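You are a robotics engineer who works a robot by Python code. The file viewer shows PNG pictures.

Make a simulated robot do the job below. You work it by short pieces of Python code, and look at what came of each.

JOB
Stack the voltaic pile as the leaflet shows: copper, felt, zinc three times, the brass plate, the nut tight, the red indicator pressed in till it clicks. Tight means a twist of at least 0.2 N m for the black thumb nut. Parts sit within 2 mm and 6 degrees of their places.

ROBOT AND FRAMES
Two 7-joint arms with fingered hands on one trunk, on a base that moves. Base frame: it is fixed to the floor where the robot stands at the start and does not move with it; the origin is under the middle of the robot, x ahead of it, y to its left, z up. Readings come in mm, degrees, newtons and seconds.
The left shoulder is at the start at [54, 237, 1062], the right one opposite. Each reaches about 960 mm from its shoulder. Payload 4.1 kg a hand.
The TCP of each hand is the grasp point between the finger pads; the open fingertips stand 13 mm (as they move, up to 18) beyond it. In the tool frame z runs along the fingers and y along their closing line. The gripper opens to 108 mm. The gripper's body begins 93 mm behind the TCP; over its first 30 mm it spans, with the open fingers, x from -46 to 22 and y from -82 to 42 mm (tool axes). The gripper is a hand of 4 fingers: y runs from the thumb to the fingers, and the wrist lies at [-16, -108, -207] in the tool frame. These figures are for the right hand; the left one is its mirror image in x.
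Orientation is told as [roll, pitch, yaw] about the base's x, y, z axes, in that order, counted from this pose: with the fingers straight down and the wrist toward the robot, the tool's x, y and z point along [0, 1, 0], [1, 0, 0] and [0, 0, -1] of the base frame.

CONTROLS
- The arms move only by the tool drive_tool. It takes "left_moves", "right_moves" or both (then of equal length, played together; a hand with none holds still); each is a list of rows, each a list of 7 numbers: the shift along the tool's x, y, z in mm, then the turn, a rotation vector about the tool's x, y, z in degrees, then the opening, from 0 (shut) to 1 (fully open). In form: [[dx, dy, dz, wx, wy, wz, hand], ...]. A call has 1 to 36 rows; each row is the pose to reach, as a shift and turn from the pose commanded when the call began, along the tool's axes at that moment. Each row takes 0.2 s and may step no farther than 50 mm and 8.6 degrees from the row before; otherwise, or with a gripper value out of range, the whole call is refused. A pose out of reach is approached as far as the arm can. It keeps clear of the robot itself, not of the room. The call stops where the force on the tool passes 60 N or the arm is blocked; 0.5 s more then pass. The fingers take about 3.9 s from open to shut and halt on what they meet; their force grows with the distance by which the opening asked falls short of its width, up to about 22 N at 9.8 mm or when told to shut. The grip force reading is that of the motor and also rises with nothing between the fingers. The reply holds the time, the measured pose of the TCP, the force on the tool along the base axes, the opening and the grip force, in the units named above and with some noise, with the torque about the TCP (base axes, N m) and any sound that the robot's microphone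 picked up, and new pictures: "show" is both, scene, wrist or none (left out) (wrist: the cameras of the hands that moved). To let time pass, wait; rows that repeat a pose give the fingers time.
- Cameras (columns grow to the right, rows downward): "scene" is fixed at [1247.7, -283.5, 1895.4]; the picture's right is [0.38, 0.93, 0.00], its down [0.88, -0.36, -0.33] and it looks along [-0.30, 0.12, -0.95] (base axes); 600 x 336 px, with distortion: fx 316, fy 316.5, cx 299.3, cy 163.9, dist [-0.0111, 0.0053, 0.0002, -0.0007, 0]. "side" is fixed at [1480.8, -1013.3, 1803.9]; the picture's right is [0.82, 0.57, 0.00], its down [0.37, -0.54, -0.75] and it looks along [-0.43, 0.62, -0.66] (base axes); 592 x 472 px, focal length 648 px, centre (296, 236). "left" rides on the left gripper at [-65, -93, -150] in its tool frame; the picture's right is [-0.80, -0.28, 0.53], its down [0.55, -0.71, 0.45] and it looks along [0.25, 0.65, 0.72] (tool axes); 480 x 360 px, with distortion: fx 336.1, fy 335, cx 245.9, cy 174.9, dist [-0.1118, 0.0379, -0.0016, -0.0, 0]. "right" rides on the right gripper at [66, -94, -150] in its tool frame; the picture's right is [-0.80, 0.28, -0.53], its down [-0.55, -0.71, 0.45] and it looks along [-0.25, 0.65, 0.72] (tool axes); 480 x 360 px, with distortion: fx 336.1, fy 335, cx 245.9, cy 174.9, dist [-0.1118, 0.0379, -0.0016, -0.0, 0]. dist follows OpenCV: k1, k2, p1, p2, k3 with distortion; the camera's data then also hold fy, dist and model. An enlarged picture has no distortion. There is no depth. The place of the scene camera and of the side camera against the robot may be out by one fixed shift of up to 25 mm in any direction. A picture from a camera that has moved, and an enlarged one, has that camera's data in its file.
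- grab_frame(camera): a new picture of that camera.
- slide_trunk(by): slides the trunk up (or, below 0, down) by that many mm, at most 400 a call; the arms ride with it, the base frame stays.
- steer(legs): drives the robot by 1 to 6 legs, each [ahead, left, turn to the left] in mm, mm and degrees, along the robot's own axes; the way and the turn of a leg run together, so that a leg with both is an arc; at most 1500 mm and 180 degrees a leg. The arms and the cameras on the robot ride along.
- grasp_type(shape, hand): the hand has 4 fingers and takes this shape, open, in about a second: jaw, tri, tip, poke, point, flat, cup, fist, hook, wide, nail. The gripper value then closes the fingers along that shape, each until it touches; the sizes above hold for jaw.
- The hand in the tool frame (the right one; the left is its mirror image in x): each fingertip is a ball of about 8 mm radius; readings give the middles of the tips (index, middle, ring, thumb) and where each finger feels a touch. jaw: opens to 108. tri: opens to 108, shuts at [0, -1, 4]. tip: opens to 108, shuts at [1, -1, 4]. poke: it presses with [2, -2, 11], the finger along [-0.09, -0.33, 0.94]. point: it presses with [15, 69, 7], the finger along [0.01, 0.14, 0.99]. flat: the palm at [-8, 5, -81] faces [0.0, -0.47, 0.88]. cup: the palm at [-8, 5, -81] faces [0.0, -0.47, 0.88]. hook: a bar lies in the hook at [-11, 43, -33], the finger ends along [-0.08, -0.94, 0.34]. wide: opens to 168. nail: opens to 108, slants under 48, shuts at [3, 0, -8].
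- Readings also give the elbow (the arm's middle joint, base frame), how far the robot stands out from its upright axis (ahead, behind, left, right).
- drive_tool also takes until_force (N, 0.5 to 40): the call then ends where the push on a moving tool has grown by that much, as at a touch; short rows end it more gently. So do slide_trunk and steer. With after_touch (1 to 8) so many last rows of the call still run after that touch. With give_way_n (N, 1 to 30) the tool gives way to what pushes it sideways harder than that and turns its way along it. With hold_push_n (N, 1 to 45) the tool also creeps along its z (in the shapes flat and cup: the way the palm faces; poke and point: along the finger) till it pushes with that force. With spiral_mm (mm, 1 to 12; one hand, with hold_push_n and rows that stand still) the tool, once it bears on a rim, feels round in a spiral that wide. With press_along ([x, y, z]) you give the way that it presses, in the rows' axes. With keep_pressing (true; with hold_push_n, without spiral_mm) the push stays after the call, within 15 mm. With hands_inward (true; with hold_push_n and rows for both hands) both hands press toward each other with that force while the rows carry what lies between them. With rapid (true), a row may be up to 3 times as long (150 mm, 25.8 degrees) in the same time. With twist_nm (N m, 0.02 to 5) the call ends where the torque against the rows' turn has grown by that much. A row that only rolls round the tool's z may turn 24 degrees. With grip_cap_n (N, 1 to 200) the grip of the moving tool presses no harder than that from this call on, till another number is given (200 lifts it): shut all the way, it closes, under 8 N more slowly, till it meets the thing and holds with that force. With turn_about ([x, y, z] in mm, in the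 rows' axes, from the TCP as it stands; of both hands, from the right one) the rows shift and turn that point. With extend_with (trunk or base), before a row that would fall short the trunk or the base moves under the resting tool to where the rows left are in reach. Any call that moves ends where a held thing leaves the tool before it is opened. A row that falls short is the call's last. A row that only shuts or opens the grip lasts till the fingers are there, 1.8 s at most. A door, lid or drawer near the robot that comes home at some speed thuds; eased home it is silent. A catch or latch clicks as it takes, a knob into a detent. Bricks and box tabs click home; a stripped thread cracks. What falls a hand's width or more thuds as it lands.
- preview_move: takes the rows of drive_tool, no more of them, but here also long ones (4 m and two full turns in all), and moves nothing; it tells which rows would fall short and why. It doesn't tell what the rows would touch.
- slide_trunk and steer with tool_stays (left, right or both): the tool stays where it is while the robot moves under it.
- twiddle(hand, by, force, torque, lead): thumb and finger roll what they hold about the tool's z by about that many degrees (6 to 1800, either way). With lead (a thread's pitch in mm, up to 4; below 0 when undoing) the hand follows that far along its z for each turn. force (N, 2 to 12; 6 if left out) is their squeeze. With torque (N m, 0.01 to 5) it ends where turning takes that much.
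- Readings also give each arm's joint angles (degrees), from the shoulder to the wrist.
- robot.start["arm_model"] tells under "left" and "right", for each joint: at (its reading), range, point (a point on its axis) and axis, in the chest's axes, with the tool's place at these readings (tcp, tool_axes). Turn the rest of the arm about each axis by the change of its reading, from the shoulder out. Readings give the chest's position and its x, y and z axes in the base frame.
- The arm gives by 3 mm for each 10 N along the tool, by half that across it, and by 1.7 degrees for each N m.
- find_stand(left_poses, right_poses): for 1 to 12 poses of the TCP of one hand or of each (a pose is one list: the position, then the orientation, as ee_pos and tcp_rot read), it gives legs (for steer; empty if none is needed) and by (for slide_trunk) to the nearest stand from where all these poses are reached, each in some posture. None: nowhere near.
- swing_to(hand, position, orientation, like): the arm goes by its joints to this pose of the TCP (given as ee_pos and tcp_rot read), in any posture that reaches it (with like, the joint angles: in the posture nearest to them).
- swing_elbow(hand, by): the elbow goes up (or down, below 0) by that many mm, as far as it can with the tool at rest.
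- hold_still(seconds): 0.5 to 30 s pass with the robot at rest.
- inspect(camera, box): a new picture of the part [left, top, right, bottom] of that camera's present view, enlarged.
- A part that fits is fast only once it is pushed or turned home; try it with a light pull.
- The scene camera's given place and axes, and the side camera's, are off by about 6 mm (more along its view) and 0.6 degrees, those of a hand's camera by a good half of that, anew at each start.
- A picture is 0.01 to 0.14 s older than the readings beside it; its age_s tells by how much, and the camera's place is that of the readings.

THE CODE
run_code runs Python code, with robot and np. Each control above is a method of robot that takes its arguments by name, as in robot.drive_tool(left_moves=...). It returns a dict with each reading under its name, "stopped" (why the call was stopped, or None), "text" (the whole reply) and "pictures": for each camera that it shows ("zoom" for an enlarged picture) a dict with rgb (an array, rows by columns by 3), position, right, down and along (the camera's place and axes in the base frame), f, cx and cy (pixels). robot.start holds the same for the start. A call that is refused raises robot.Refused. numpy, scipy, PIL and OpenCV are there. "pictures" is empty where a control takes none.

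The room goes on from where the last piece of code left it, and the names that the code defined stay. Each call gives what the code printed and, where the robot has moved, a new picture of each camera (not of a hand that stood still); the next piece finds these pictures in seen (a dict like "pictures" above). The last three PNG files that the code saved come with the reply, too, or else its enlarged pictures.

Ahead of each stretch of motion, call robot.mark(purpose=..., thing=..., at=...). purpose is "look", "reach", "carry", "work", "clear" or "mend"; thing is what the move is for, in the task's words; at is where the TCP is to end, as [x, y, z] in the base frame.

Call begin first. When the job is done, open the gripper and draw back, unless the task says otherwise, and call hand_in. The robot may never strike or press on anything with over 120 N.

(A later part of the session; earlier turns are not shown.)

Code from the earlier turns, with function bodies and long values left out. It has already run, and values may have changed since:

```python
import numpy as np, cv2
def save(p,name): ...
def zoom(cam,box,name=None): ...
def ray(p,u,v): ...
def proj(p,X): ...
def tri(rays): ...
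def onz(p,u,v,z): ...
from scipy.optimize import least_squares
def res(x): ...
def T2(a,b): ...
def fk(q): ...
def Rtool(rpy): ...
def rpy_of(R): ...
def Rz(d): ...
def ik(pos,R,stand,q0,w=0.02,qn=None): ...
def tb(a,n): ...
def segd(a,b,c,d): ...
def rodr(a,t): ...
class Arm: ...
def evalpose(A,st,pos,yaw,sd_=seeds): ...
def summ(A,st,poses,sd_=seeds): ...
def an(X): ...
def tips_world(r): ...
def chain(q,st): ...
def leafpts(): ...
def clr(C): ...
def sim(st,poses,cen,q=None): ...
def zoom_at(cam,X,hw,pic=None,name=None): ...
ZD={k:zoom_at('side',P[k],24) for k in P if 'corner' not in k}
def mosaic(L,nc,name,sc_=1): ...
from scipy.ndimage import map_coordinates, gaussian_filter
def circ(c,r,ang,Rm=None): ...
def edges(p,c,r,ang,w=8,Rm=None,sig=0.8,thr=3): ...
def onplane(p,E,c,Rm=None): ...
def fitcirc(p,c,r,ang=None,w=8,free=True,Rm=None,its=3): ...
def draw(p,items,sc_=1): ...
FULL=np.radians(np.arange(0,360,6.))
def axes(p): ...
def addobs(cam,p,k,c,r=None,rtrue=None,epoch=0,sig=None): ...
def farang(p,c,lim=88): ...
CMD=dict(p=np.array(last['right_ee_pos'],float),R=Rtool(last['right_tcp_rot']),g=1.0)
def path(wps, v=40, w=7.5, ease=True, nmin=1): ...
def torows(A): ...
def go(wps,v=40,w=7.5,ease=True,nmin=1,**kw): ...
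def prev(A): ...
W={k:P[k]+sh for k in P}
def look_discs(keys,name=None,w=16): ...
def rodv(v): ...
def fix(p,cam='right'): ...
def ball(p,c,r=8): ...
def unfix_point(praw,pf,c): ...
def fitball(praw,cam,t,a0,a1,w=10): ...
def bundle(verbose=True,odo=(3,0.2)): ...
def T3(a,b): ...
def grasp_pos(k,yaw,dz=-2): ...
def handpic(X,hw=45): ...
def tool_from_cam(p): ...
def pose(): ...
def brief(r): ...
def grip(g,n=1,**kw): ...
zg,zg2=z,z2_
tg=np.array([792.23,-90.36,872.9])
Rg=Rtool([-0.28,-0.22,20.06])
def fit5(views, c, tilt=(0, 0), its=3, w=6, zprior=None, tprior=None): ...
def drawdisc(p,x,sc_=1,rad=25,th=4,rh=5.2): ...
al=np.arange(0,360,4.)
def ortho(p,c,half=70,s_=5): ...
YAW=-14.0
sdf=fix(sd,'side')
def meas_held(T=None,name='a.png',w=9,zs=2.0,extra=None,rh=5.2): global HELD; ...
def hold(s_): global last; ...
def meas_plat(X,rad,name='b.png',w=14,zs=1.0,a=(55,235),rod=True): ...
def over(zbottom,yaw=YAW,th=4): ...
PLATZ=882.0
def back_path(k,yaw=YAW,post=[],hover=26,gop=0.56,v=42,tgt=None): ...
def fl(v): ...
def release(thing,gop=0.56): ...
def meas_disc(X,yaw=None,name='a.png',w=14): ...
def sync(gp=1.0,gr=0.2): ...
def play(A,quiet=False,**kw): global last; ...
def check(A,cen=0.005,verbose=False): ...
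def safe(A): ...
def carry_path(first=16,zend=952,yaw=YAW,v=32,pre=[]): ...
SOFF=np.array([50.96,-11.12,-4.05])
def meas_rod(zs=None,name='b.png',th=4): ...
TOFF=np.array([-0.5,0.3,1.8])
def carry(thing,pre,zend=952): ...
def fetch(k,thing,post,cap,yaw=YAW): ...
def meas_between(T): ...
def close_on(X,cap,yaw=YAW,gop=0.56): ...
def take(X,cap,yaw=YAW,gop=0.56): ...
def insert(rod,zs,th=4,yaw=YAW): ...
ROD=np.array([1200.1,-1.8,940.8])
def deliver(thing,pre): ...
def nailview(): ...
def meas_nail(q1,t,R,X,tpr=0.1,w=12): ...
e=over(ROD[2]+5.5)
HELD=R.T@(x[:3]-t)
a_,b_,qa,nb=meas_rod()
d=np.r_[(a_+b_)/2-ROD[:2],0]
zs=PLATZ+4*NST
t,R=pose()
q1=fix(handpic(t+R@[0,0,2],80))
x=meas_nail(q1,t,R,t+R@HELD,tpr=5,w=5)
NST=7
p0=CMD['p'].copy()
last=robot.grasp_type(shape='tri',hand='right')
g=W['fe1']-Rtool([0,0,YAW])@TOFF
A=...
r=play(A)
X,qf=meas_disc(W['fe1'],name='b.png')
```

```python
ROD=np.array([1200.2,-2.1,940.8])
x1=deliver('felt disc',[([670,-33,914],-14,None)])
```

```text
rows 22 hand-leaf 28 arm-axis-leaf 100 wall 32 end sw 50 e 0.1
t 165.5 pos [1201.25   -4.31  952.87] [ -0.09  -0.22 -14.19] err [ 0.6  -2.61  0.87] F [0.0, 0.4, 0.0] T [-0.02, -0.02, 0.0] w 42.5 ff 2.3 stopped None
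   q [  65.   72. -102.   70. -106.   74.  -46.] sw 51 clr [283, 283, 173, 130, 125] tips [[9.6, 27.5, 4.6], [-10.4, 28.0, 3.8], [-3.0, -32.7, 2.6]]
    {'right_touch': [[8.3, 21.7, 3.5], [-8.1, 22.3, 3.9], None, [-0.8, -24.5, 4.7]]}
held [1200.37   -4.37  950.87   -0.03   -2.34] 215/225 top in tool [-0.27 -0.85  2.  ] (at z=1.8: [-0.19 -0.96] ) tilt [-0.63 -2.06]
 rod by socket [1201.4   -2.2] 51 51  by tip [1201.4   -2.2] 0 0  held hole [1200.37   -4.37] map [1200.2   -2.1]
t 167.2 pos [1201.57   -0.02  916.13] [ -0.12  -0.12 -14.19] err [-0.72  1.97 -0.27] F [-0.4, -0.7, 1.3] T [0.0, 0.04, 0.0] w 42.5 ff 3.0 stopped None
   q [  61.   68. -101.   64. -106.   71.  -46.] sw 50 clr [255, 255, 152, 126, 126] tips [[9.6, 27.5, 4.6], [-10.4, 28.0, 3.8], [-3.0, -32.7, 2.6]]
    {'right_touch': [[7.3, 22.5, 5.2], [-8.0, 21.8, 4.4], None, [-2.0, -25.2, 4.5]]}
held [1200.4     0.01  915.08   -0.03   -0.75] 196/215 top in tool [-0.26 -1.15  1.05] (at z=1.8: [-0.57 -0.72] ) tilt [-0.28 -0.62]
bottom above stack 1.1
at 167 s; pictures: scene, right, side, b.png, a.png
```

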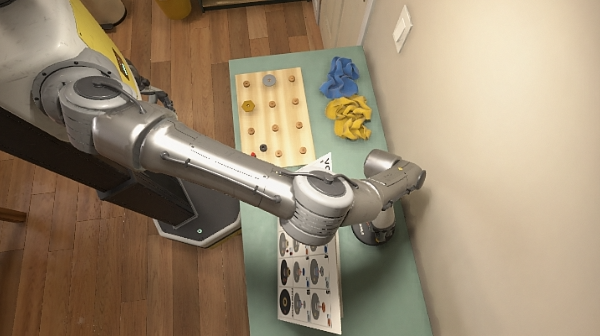

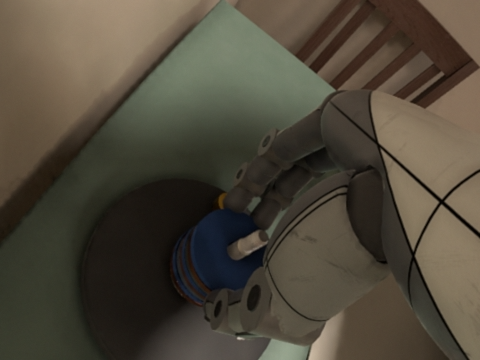

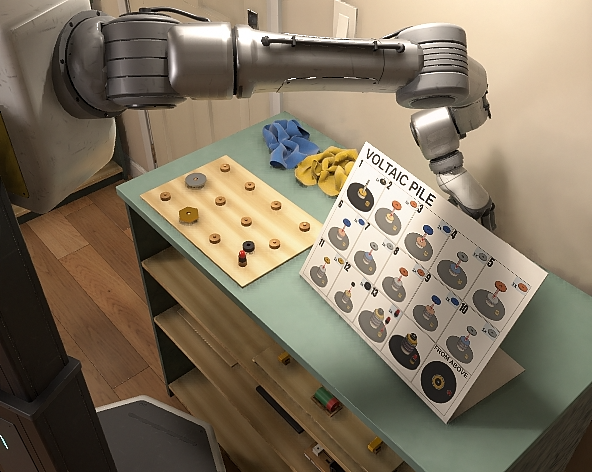

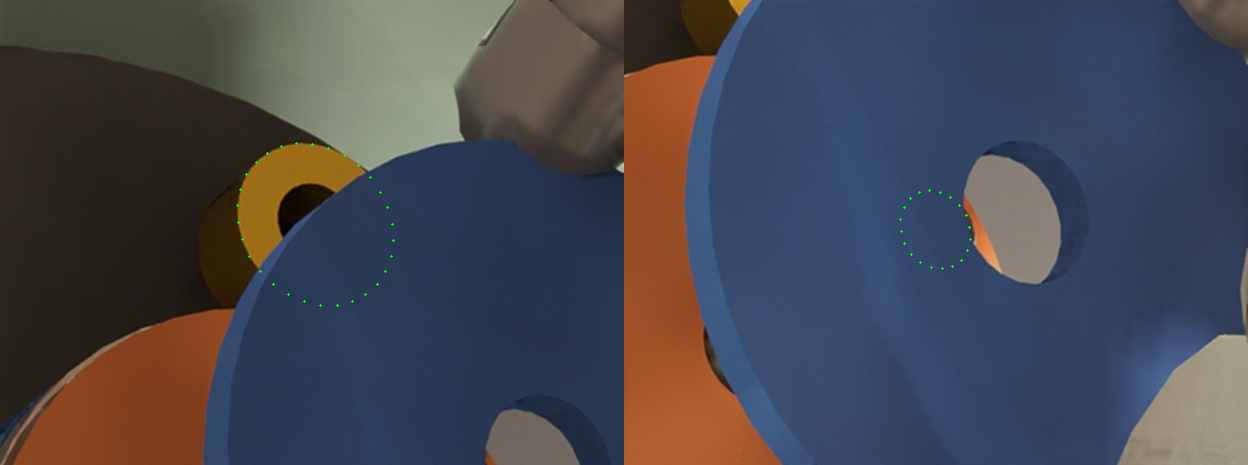

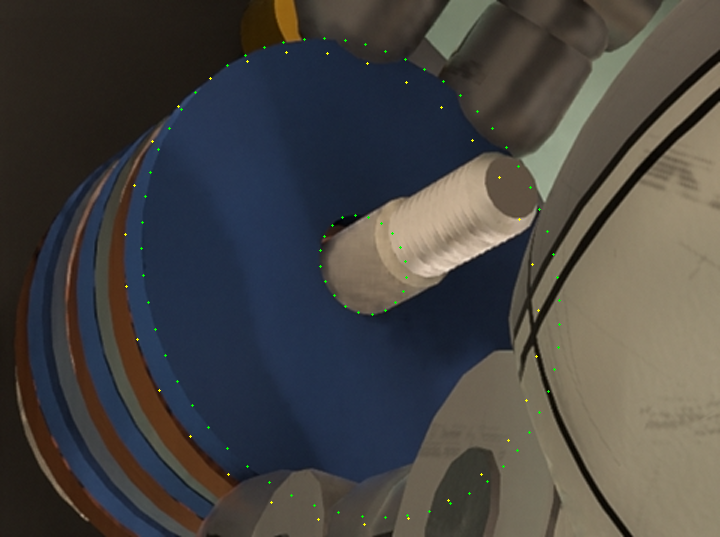

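```python
def deliver(thing,pre):
    (a_,b_,qa,nb),x1=carry(thing,pre)
    if nb<15: b_=a_+[0,-0.4]
    assert qa>0.75 and np.linalg.norm(a_-b_)<1 and np.linalg.norm(a_-ROD[:2])<2.5 and np.linalg.norm(x1[3:])<5
    return insert((a_+b_)/2+[-0.3,0],PLATZ+4*NST)
r=release('felt disc'); NST=8
x1,pf=fetch('zn1','zinc disc',[([655,-95,920],-14,None)],4)
assert np.linalg.norm(x1[3:])<4 and 0.4<HELD[2]<3 and sum(t is not None for t in last['right_touch'])==3
x1=deliver('zinc disc',[([650,-98,914],-14,None)])
qb=fix(ZD['brass'],'side'); V=np.array([onz(qb,u,v,W['brass'][2])-W['brass'] for u,v in[(283,151),(402,178),(412,260),(300,315),(183,293),(173,205)]])
print(np.linalg.norm(V,axis=1),np.degrees(np.arctan2(V[:,1],V[:,0]))%60-30, 'socket dir',np.degrees(np.arctan2(SOFF[1],SOFF[0])))
```

```text
rows 19 hand-leaf 33 arm-axis-leaf 101 wall 29 end sw 83 e 0.2
t 173.5 pos [ 584.08 -126.14  900.01] [  0.15   0.01 -13.95] err [ 0.19 -0.66  0.45] F [0.0, 1.0, -0.3] T [-0.02, 0.01, -0.03] w 60.1 ff 0.0 stopped None
   q [ 72.   5. -95.  55. -98. 100.   0.] sw 83 clr [286, 269, 269, 508, 397] tips [[9.8, 36.7, 3.6], [-10.0, 38.6, 4.6], [-3.8, -37.6, 3.0]]
disc [ 584.3  -125.16  871.31] 161/161 vs map [ 0.24  0.88 -0.45] top in tool [ 0.93 -0.02 28.7 ]
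t 174.6 pos [ 583.09 -125.81  872.11] [  0.14  -0.04 -13.89] err [-1.04 -1.21 -1.01] F [0.5, 0.6, 0.4] T [-0.03, 0.01, 0.01] w 60.1 ff 0.0 stopped None
   q [ 70.   3. -96.  50. -99.  98.  -2.] sw 83 clr [289, 270, 270, 504, 395] tips [[9.8, 36.7, 3.6], [-10.0, 38.6, 4.6], [-3.8, -37.6, 3.0]]
between fingers [-0.08 -0.03  1.98] 226 227
t 175.9 pos [ 582.45 -125.46  873.5 ] [  0.16   0.01 -13.85] err [-0.64  0.35  1.39] F [-0.1, -0.4, 0.5] T [-0.01, 0.0, 0.03] w 43.7 ff 3.8 stopped None
   q [ 70.   3. -96.  50. -99.  98.  -2.] sw 83 clr [288, 269, 269, 504, 395] tips [[9.0, 29.8, 4.4], [-9.5, 29.3, 4.2], [-3.1, -30.0, 3.1]]
    {'right_mean force': [-0.04, 0.04, 0.15], 'right_touch': [[7.4, 22.4, 4.9], [-7.8, 23.4, 4.3], None, [-1.1, -23.9, 3.6]]}
held [ 583.01 -125.64  871.74    0.1     0.15] 232/236 top in tool [-0.04  0.58  1.76] (at z=1.8: [-0.06  0.61] ) tilt [0.1  0.16]
rows 24 hand-leaf 32 arm-axis-leaf 100 wall 32 end sw 50 e 0.1
t 182.0 pos [1200.38   -3.14  949.39] [ -0.03  -0.03 -13.82] err [ 0.73 -1.22 -2.61] F [0.1, 0.8, -1.1] T [0.0, -0.02, 0.02] w 43.7 ff 4.0 stopped None
   q [  65.   72. -102.   69. -106.   73.  -46.] sw 51 clr [281, 281, 172, 130, 126] tips [[9.6, 27.9, 3.9], [-9.5, 29.3, 4.2], [-3.5, -31.3, 3.0]]
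    {'right_touch': [[8.5, 22.7, 4.6], [-7.8, 23.3, 4.3], None, [-0.3, -24.1, 3.4]]}
held [1200.09   -2.96  947.41    1.83   -0.79] 225/225 top in tool [ 0.11 -0.33  1.98] (at z=1.8: [ 0.18 -0.43] ) tilt [-2.   -0.29]
 rod by socket [1200.34   -2.35] 46 47  by tip [1200.43   -2.79] 48 48  held hole [1200.09   -2.96] map [1200.2   -2.1]
t 183.7 pos [1201.73   -1.16  919.83] [ -0.1   -0.01 -13.78] err [ 1.35  1.25 -0.55] F [0.3, -0.8, 0.1] T [-0.01, 0.01, -0.01] w 44.2 ff 3.8 stopped None
   q [  62.   69. -102.   65. -106.   71.  -46.] sw 49 clr [260, 260, 155, 124, 124] tips [[9.6, 27.9, 3.9], [-9.5, 29.3, 4.2], [-3.5, -31.3, 3.0]]
    {'right_touch': [[7.8, 22.8, 4.1], [-7.7, 23.2, 4.3], None, [-0.7, -24.1, 2.0]]}
held [1201.57   -1.01  917.8     0.87   -0.47] 204/217 top in tool [ 0.1  -0.18  2.02] (at z=1.8: [ 0.2  -0.31] ) tilt [-1.06 -0.24]
bottom above stack -0.2
[23.97 24.18 24.21 23.74 24.48 23.98] [-14.55 -14.87 -14.19 -14.45 -10.76 -14.41] socket dir -12.309576882722288
at 184 s; pictures: scene, right, side, b.png, a.png
```

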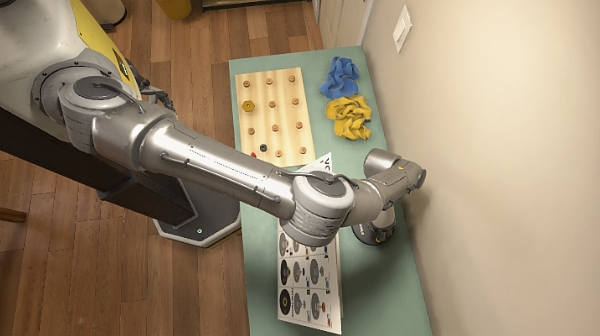

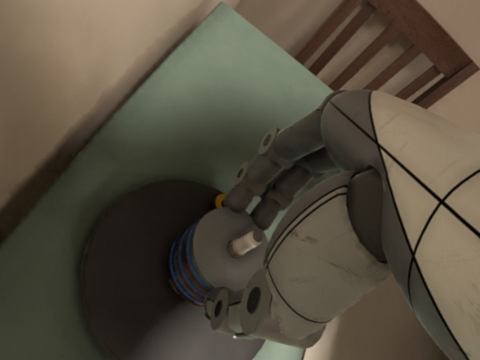

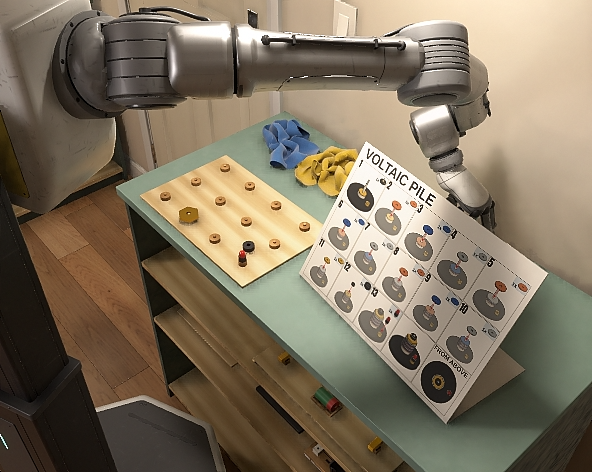

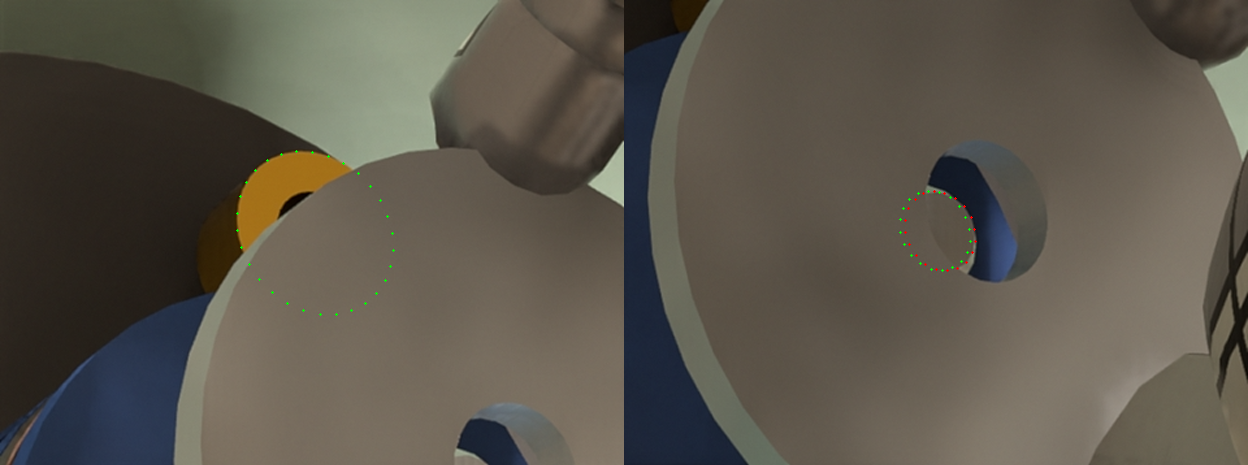

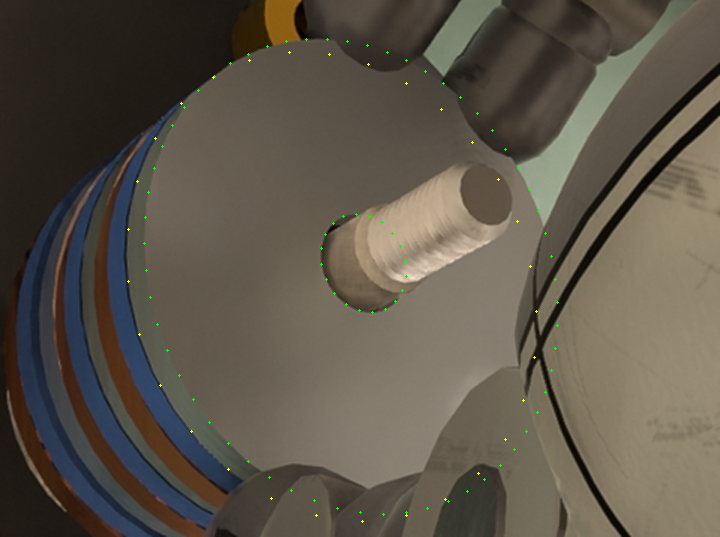

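```python
def line_edges(p,A3,B3,n=20,w=6,lo=0.12,hi=0.88,thr=2.5):
    im=gaussian_filter(p['rgb'].astype(float),(0.8,0.8,0)); S=A3+(B3-A3)*np.linspace(lo,hi,n)[:,None]; U=proj(p,S); t=U[-1]-U[0]; t/=np.linalg.norm(t); nn=np.array([t[1],-t[0]])
    ss=np.arange(-w,w+.01,0.25); out=[]; H,W_=im.shape[:2]
    for a in U:
        pts=a+ss[:,None]*nn
        if pts.min()<1 or pts[:,0].max()>W_-2 or pts[:,1].max()>H-2: continue
        v=gaussian_filter(np.stack([map_coordinates(im[...,k],[pts[:,1],pts[:,0]],order=1) for k in range(3)],1),(2,0)); g=np.linalg.norm(np.gradient(v,axis=0),axis=1)*4
        i=np.argmax(g*np.exp(-(ss/w)**2*0.7))
        if g[i]>thr and 1<i<len(ss)-2: out.append(pts[i])
    return np.array(out)
def hexv(x,k,dz=0): a=np.radians(x[5]+60*k-30); return x[:3]+rodv([x[3],x[4],0])@[24*np.cos(a),24*np.sin(a),dz]
def fithex(p,x,sides,w=8,its=4,zs=1,ts=0.05,hole=al[::2]):
    x=np.array(x,float); z0=x[2]
    for it in range(its):
        ww=max(2.5,w/(1+it)); D=[]
        for k,dz,lo,hi in sides:
            E=line_edges(p,hexv(x,k,dz),hexv(x,k+1,dz),w=ww,lo=lo,hi=hi)
            if len(E): D.append((k,dz,np.array([ray(p,u,v)[1] for u,v in E])))
        if len(hole): E=edges(p,x[:3],5.2,np.radians(hole),ww,rodv([x[3],x[4],0])); D.append((None,0,np.array([ray(p,u,v)[1] for u,v in E])))
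        o=p['position']
        def f(y):
            Rm=rodv([y[3],y[4],0]); n=Rm[:,2]; r=[]
            for k,dz,d in D:
                cc=y[:3]+n*dz; X=(o+d*(((cc-o)@n)/(d@n))[:,None]-cc)@Rm
                if k is None: r+=list(np.linalg.norm(X,axis=1)-5.2)
                else: a=np.radians(y[5]+60*k); r+=list(X[:,0]*np.cos(a)+X[:,1]*np.sin(a)-20.785)
            return np.r_[r,(y[2]-z0)/zs*0.1,y[3:5]/ts*0.1]
        s_=least_squares(f,x,loss='soft_l1',f_scale=0.1); x=s_.x
    return x,int((abs(s_.fun)<0.2).sum()),len(s_.fun)
def drawhex(p,x,sc_=1.5):
    s=np.linspace(0,1,8)[:,None]
    return draw(p,[(proj(p,np.vstack([hexv(x,k,dz)+(hexv(x,k+1,dz)-hexv(x,k,dz))*s for k in range(6)])),c) for dz,c in((0,(0,255,0)),(-7,(0,255,255)))]+[(proj(p,circ(x[:3],5.2,FULL[::3])),(255,0,0))],sc_)
r=release('zinc disc'); NST=9
TOFF=np.array([-0.6,0.3,1.3])
A,g=back_path('brass',yaw=-14.5,post=[([912,8,940],-10,None),([705,-180,920],-14,0.5)]); A[:,6]=np.linspace(0.56,0.49,len(A)); A[:4,6]=0.56; safe(A)
robot.mark(purpose='reach',thing='brass plate',at=fl(g))
r=play(A)
pf=fix(handpic(W['brass'],66)); t,R=pose()
c,_,_,_=fitcirc(pf,W['brass'],5.2,w=14,free=False,its=4)
xb,n,N=fithex(pf,np.r_[c,0,0,-14.5],[(-1,0,.1,.9),(0,0,.1,.9),(1,0,.1,.9),(2,-7,.1,.9),(3,-7,.1,.6)]); print(xb,n,N,xb[:3]-W['brass'],R.T@(xb[:3]-t)); save(drawhex(pf,xb),'a.png')
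```

```text
rows 19 hand-leaf 33 arm-axis-leaf 101 wall 30 end sw 88 e 0.1
t 189.9 pos [ 656.41 -231.48  904.09] [  0.13  -0.09 -14.74] err [-1.41  1.25  2.35] F [-0.3, -0.4, -0.2] T [-0.01, -0.02, 0.01] w 53.6 ff 0.1 stopped None
   q [ 67.  15. -97.  85. -99. 100.  22.] sw 88 clr [218, 203, 203, 448, 326] tips [[10.4, 35.7, 4.2], [-9.7, 35.6, 4.7], [-3.2, -35.2, 2.7]]
[ 657.86 -231.31  874.83    0.01    0.01  -14.32] 144 144 [-0.1   2.08  0.38] [ 0.47  1.32 29.27]
at 190 s; pictures: scene, right, side, a.png
```

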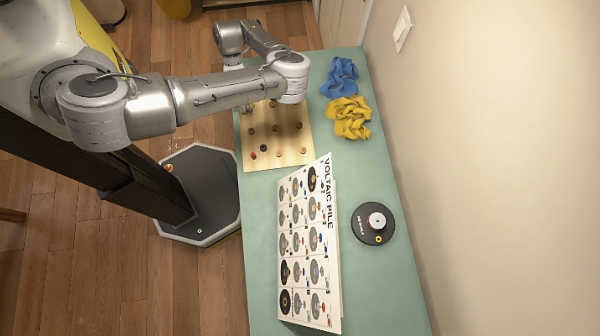

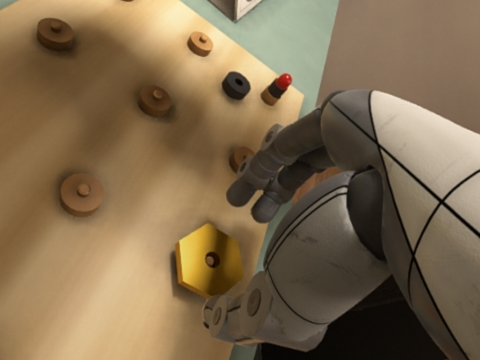

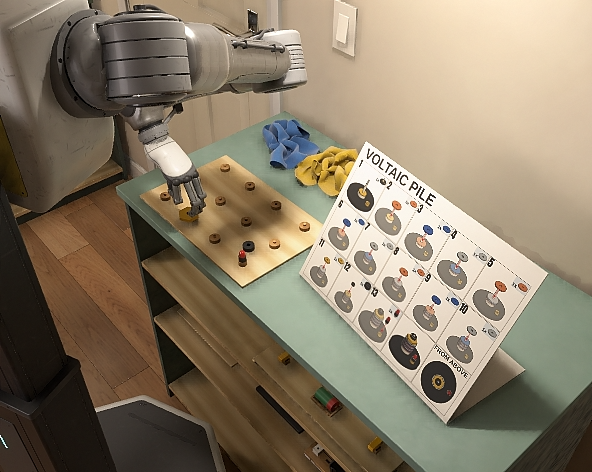

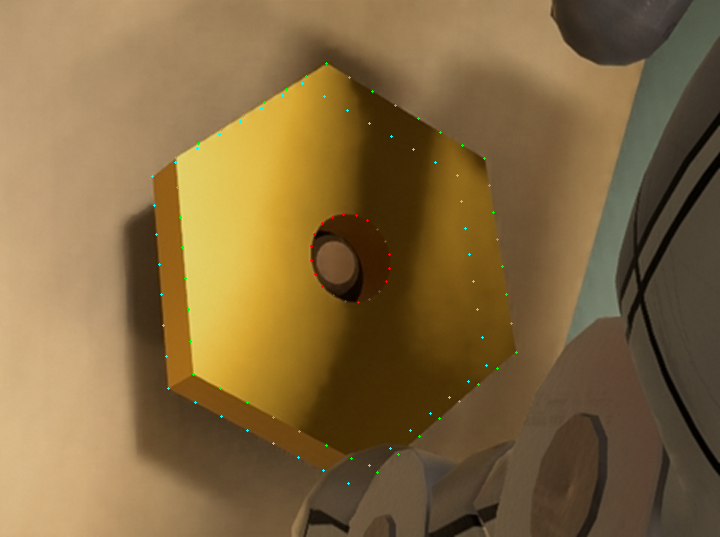

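```python
TOFF=np.array([-0.2,0.0,1.2])
r=go([(xb[:3]-Rtool([0,0,-14.2])@TOFF,-14.2,0.49)],v=14)
def meas_hex(T,yawrel=0,held=True,w=10,hole=al[::2],name='a.png'):
    t,R=pose(); X=t+R@T; pf=fix(handpic(X,62)); yaw=rpy_of(R)[2]
    sides=[(-1,0,.3,.72),(1,0,.25,.9),(2,-7,.1,.85)]+([(0,0,.42,.56)] if held else [(0,0,.1,.9)])
    x,n,N=fithex(pf,np.r_[X,0,0,yaw+yawrel],sides,w=w,zs=0.05,ts=0.05,hole=hole)
    x,n,N=fithex(pf,x,sides+[(2,0,.1,.85)],w=4,zs=1.5,ts=4 if held else 0.05,hole=hole)
    T=R.T@(x[:3]-t); print('hex',x,n,N,'in tool',T,'yaw rel %.1f'%(x[5]-yaw)); save(drawhex(pf,x),name); return x,T,x[5]-yaw
xb,T,yr=meas_hex(TOFF,held=False)
assert np.linalg.norm(T-TOFF)<3
if np.linalg.norm(T-TOFF)>0.9:
    g=xb[:3]-Rtool([0,0,-14.2])@TOFF; r=play([np.r_[g,0,0,-14.2,0.45],np.r_[g,0,0,-14.2,0.29]],grip_cap_n=5)
else: r=grip(0.29,grip_cap_n=5)
xb,HELD,yr=meas_hex(TOFF)
```

```text
t 191.2 pos [ 659.11 -231.32  876.5 ] [  0.04   0.15 -14.12] err [ 1.2  -0.21  0.47] F [-0.1, -0.3, 0.5] T [0.01, -0.02, 0.01] w 53.6 ff 0.1 stopped None
   q [  65.   14.  -98.   81. -101.   98.   19.] sw 87 clr [213, 196, 196, 438, 316] tips [[10.4, 35.7, 4.2], [-9.7, 35.6, 4.7], [-3.2, -35.2, 2.7]]
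hex [ 658.28 -232.83  875.07    0.03    0.    -14.2 ] 119 128 in tool [-1.67 -0.43  1.43] yaw rel -0.1
t 192.7 pos [ 657.65 -232.27  876.92] [  0.01   0.04 -14.19] err [-0.68  0.36  0.65] F [0.6, -0.5, -0.4] T [0.01, -0.02, 0.03] w 38.2 ff 4.8 stopped None
   q [  65.   14.  -98.   81. -101.   98.   20.] sw 87 clr [213, 197, 197, 439, 317] tips [[9.4, 27.3, 5.7], [-10.2, 25.5, 3.9], [-2.4, -28.9, 3.2]]
    {'right_touch': [[6.3, 21.9, 5.4], [-6.8, 19.9, 4.0], None, [1.0, -21.8, 3.0]]}
hex [ 658.49 -230.89  876.14   -0.02    0.21  -17.76] 125 132 in tool [1.55 0.47 0.78] yaw rel -3.6
at 193 s; pictures: scene, right, side, a.png
```

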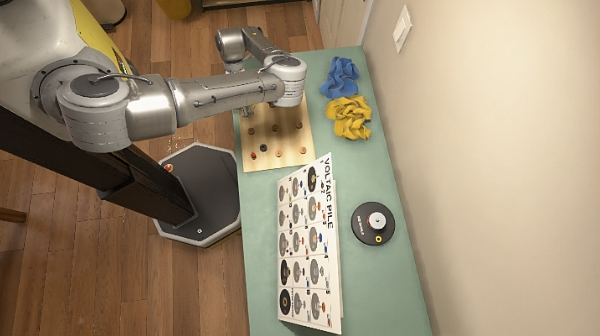

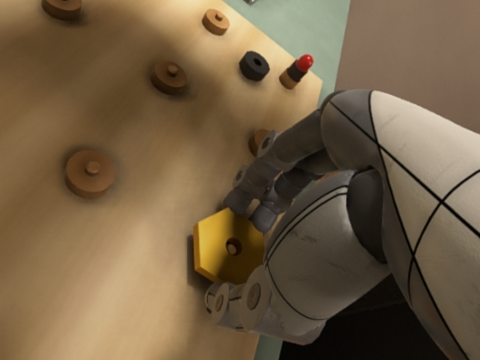

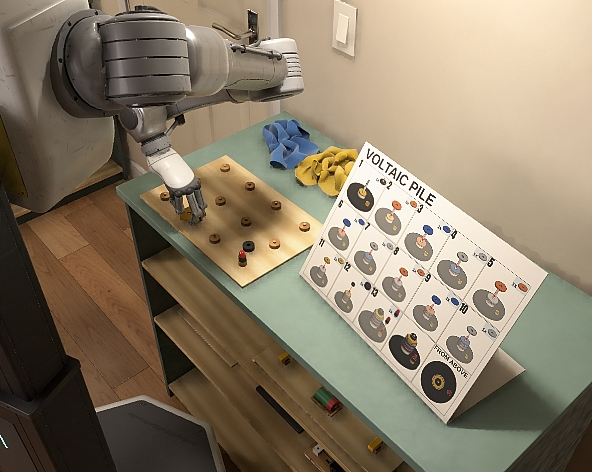

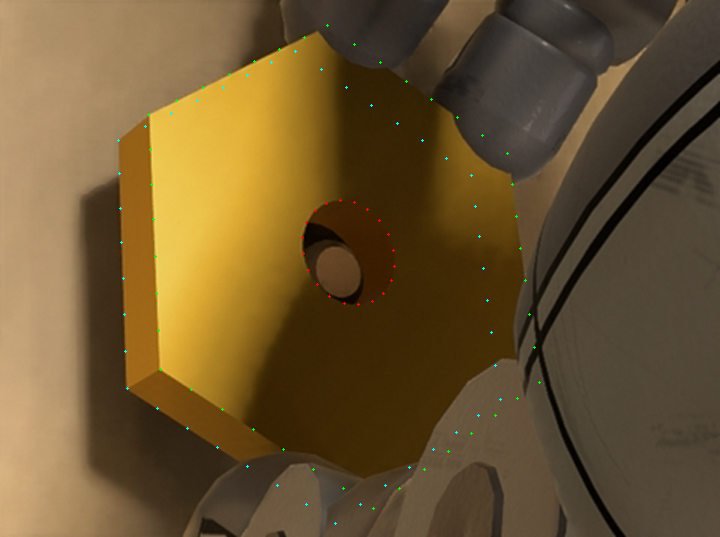

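```python
robot.mark(purpose='carry',thing='brass plate',at=[1200,-2,928])
r=play([np.r_[CMD['p']+np.array([-0.8,-1.3,2.5])*s_,rpy_of(CMD['R']),0.29] for s_ in(0.4,0.8,1)])
xb,HELD,yr=meas_hex(HELD,yr)
```

```text
t 193.8 pos [ 656.16 -233.15  878.46] [ -0.01   0.22 -14.21] err [-0.69  0.43 -0.96] F [0.1, 0.3, -0.8] T [-0.03, 0.0, 0.03] w 39.0 ff 5.0 stopped None
   q [  65.   14.  -98.   82. -101.   98.   20.] sw 87 clr [214, 198, 198, 440, 319] tips [[10.2, 27.6, 3.9], [-10.2, 25.5, 3.9], [-2.4, -28.9, 3.2]]
    {'right_touch': [[6.8, 21.7, 4.3], [-6.3, 19.7, 4.3], None, [0.9, -22.1, 3.9]]}
hex [ 656.45 -231.32  877.6    -0.25   -0.34  -18.58] 130 133 in tool [ 1.84 -0.16  0.86] yaw rel -4.4
at 194 s; pictures: scene, side, a.png
```

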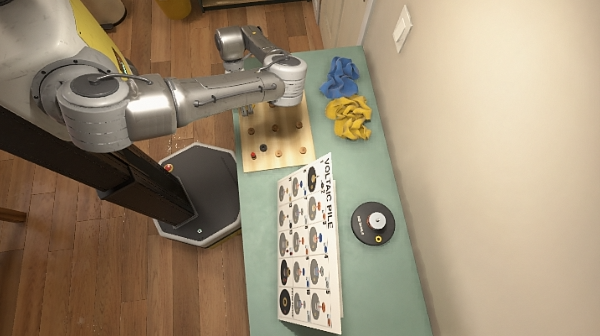

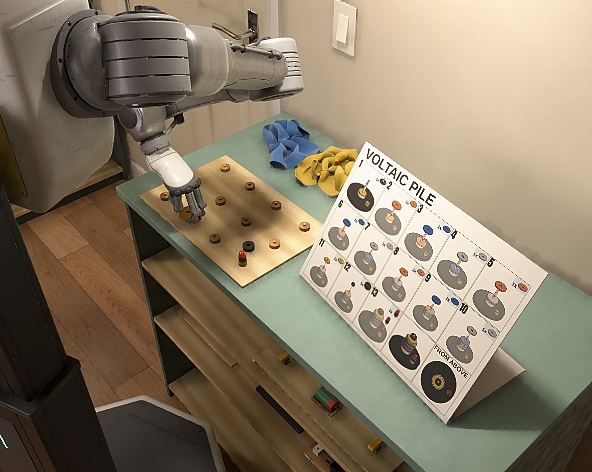

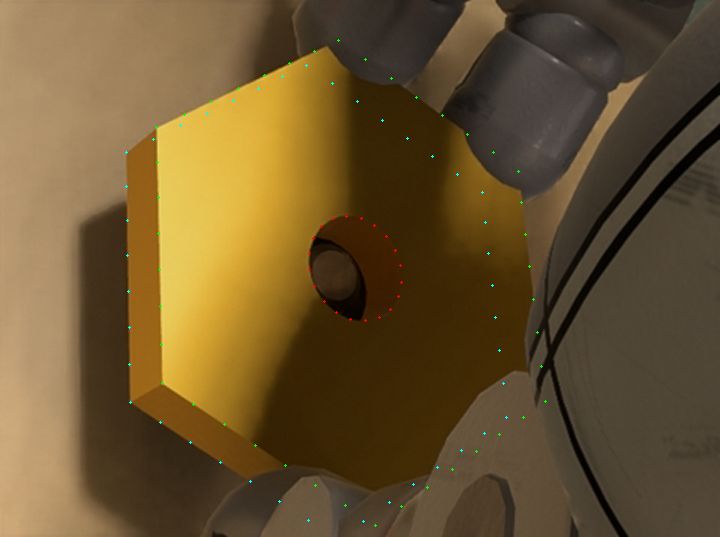

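```python
r=hold(2.0)
xb,HELD,yr=meas_hex(HELD,yr)
```

```text
t 195.8 pos [ 656.16 -233.15  878.46] [ -0.02   0.22 -14.21] err [ 0.   -0.01  0.  ] F [0.4, -0.1, -0.5] T [-0.01, -0.01, -0.01] w 37.6 ff 5.1 stopped None
   q [  65.   14.  -98.   82. -101.   98.   20.] sw 87 clr [214, 198, 198, 440, 319] tips [[10.2, 27.6, 3.9], [-10.2, 25.5, 3.9], [-2.4, -28.9, 3.2]]
    {'right_mean force': [0.14, -0.02, -0.71], 'right_touch': [[6.7, 20.4, 3.2], [-6.7, 19.7, 4.5], None, [0.9, -21.5, 3.6]]}
hex [ 656.47 -231.26  877.52   -0.35   -0.7   -18.69] 126 131 in tool [ 1.91 -0.16  0.94] yaw rel -4.5
at 196 s; pictures: scene, side, a.png
```

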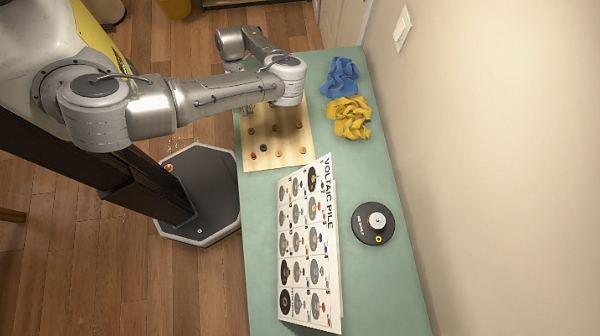

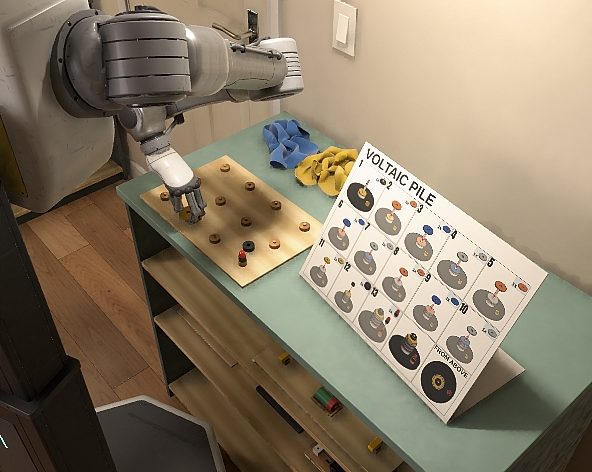

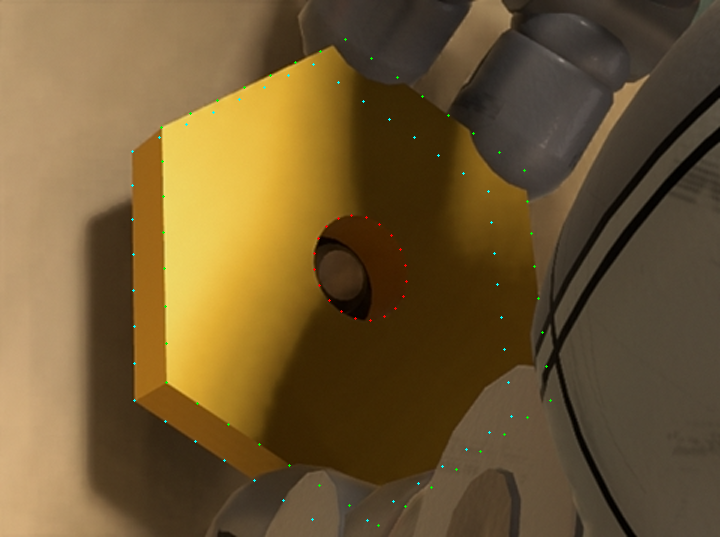

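```python
YB=-7.0
A=carry_path(pre=[([705,-185,917],-14,None)],zend=955.5,yaw=YB,v=30); safe(A)
r=play(A); assert not r['stopped']
xb,HELD,yr=meas_hex(HELD,yr)
a_,b_,qa,nb=meas_rod(th=7)
```

```text
rows 25 hand-leaf 29 arm-axis-leaf 100 wall 41 end sw 49 e 0.1
t 202.0 pos [1198.8   -5.3  955.6] [ 0.04  0.22 -7.07] err [-1.33 -1.28  0.1 ] F [-0.6, -0.3, -0.8] T [-0.02, -0.01, 0.03] w 37.4 ff 5.0 stopped None
   q [  65.   74. -102.   74. -110.   71.  -48.] sw 50 clr [293, 293, 169, 118, 114] tips [[10.6, 25.7, 4.3], [-9.8, 24.8, 3.3], [-2.4, -28.9, 3.2]]
    {'right_touch': [[7.2, 20.8, 3.8], [-6.7, 20.4, 4.0], None, [0.7, -21.9, 2.9]]}
hex [1198.82   -2.98  954.38    0.24   -0.21  -11.62] 146 148 in tool [ 2.31 -0.25  1.22] yaw rel -4.5
 rod by socket [1198.94   -1.11] 39 39  by tip [1198.94   -1.11] 0 0  held hole [1198.82   -2.98] map [1200.2   -2.1]
at 202 s; pictures: scene, right, side, a.png, b.png
```

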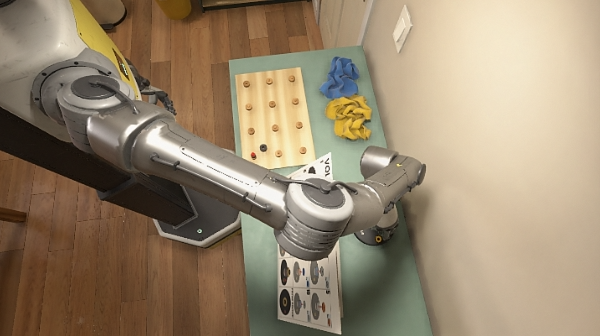

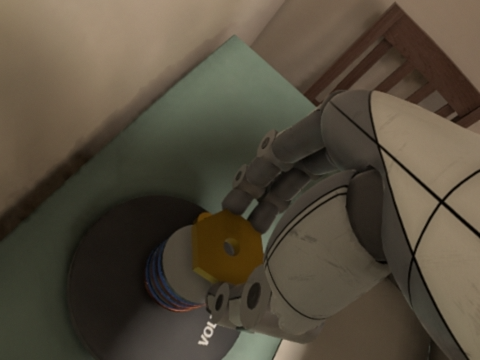

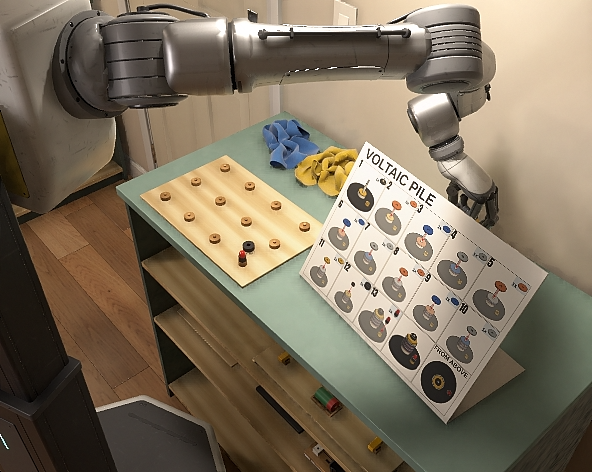

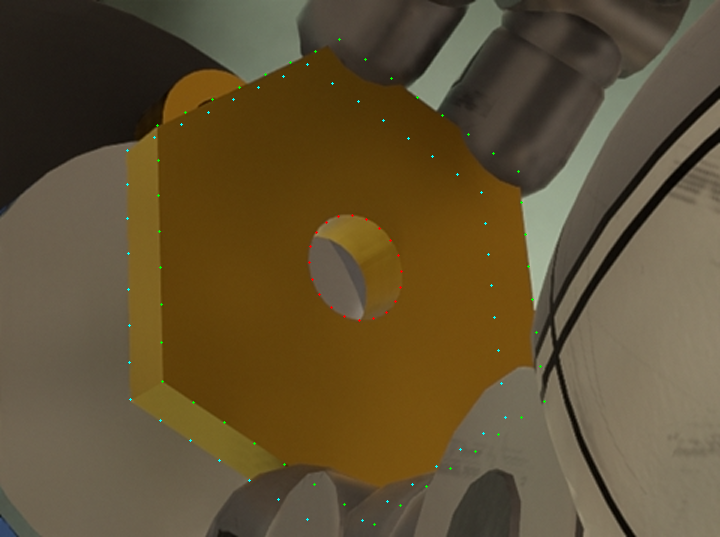

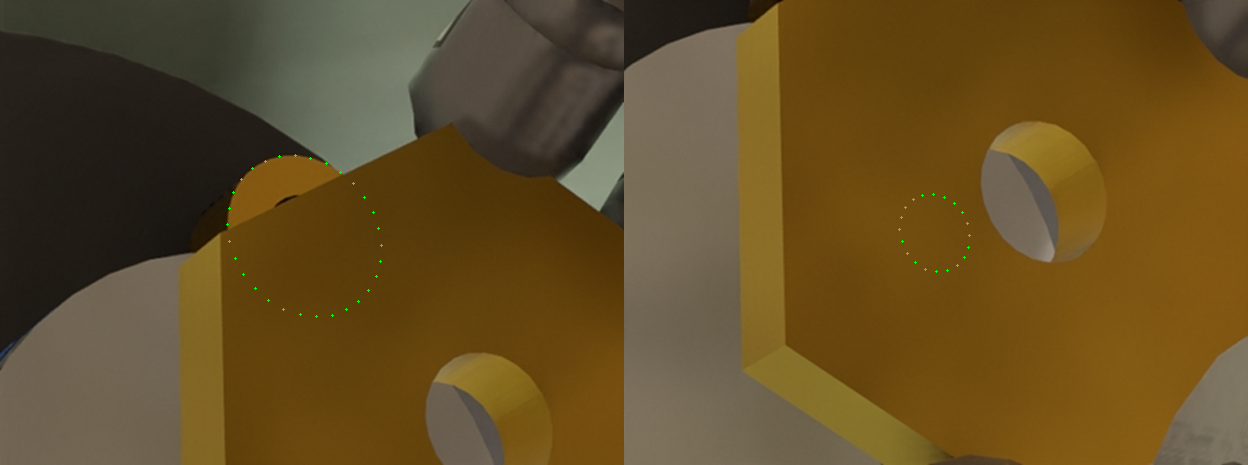

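```python
d=np.r_[a_+[-0.15,-0.2]-ROD[:2],0]; zs=PLATZ+36
r=go([(over(ROD[2]+2.5,YB,7)+d,YB,None),(over(ROD[2]-3,YB,7)+d,YB,None),(over(zs+2.0,YB,7)+d+[0,0.15,0],YB,None)],v=6)
xb,T,yr=meas_hex(HELD,yr,w=6,hole=YB+np.arange(70,230,6.))
```

```text
t 203.9 pos [1200.86   -4.37  927.83] [-0.01  0.11 -7.  ] err [ 2.09 -0.89 -0.39] F [0.4, -0.3, -1.8] T [0.03, 0.0, 0.01] w 38.3 ff 4.6 stopped None
   q [  63.   71. -102.   70. -110.   69.  -48.] sw 49 clr [272, 272, 153, 111, 111] tips [[9.6, 27.2, 4.0], [-10.7, 24.4, 4.5], [-2.4, -28.9, 3.2]]
    {'right_touch': [[6.6, 21.4, 5.0], [-5.4, 20.6, 3.7], None, [1.1, -21.6, 2.5]]}
hex [1201.24   -2.32  926.38   -0.61   -0.56  -11.69] 121 130 in tool [2.07 0.14 1.45] yaw rel -4.7
at 204 s; pictures: scene, right, side, a.png
```

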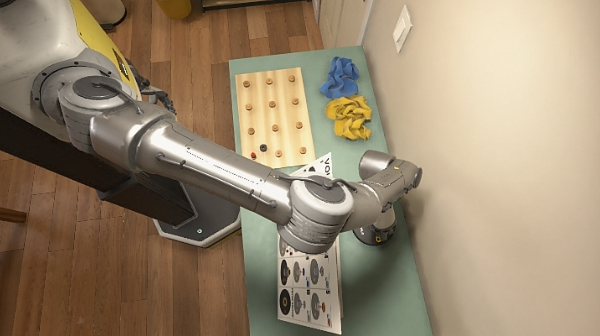

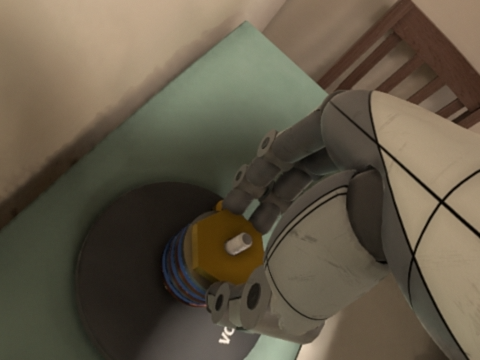

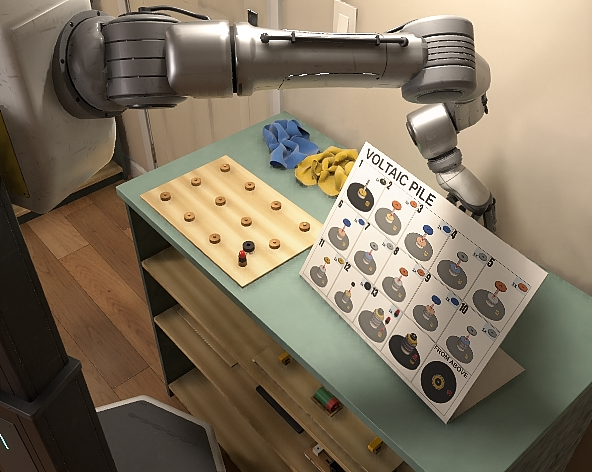

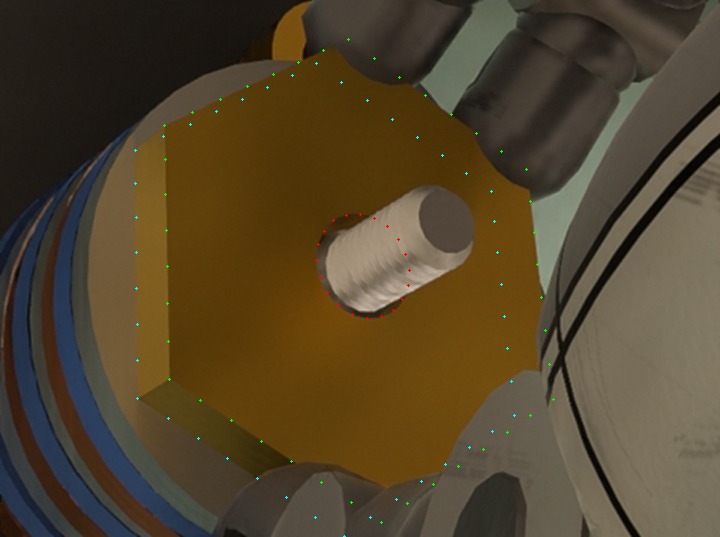

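```python
for (u,v) in [(354,262),(250,221)]:
    o,dd=ray(zg2,u,v); o_=Rg.T@(o-tg); d_=Rg.T@dd; print('ring joint',o_+d_*(-36-o_[0])/d_[0])
r=release('brass plate',0.52)
p0=CMD['p'].copy()
r=go([([p0[0],p0[1],964],-10,0.7)],v=20,quiet=True)
last=robot.grasp_type(shape='tip',hand='right'); sync(); CMD['g']=1.0
pf=fix(handpic(np.r_[ROD[:2],925],66)); xb2,n,N=fithex(pf,np.r_[ROD[:2],925,0,0,-12],[(-1,0,.1,.9),(0,0,.1,.9),(1,0,.1,.9),(2,0,.1,.9)],w=12,hole=[]); print('plate',xb2,n,N); save(drawhex(pf,xb2),'b.png')
g=W['nut']+[0,0,0]
A=path([([1160,9,968],-12,0.85),([1020,38,958],-10,0.6),([912,8,940],-10,0.5),([848,-150,925],YAW,0.36),(g+[0,0,28],YAW,0.34)],v=42); safe(A)
robot.mark(purpose='reach',thing='thumb nut',at=fl(g))
r=play(A); print(last['right_fingertips'])
pf=fix(handpic(W['nut'],50)); save(draw(pf,[(proj(pf,circ(W['nut'],4.3,FULL[::3])),(0,255,0))],1.6),'a.png')
zoom_at('side',W['nut']+[0,0,15],36,sdf,'c.png');
```

```text
ring joint [-36.    24.62 -35.31]
ring joint [-36.    -3.08 -43.29]
plate [1201.09   -1.5   925.39   -0.     -0.01  -11.96] 82 83
rows 16 hand-leaf 36 arm-axis-leaf 101 wall 34 end sw 76 e 0.1
t 211.2 pos [ 827.61 -236.41  898.94] [ -0.05  -0.29 -14.09] err [-1.33  1.77 -1.68] F [-0.1, -1.1, 0.1] T [-0.01, 0.02, -0.02] w 34.0 ff 0.0 stopped None
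   q [  64.   38. -103.  105. -107.   94.   21.] sw 76 clr [169, 150, 134, 280, 164] tips [[-0.2, 25.3, 5.0], [-9.4, -4.8, -51.3], [-2.1, -26.6, 3.4]]
[[-0.2, 25.3, 5.0], [-9.4, -4.8, -51.3], [-26.9, -7.9, -60.2], [-2.1, -26.6, 3.4]]
at 211 s; pictures: scene, right, side, b.png, a.png, c.png
```

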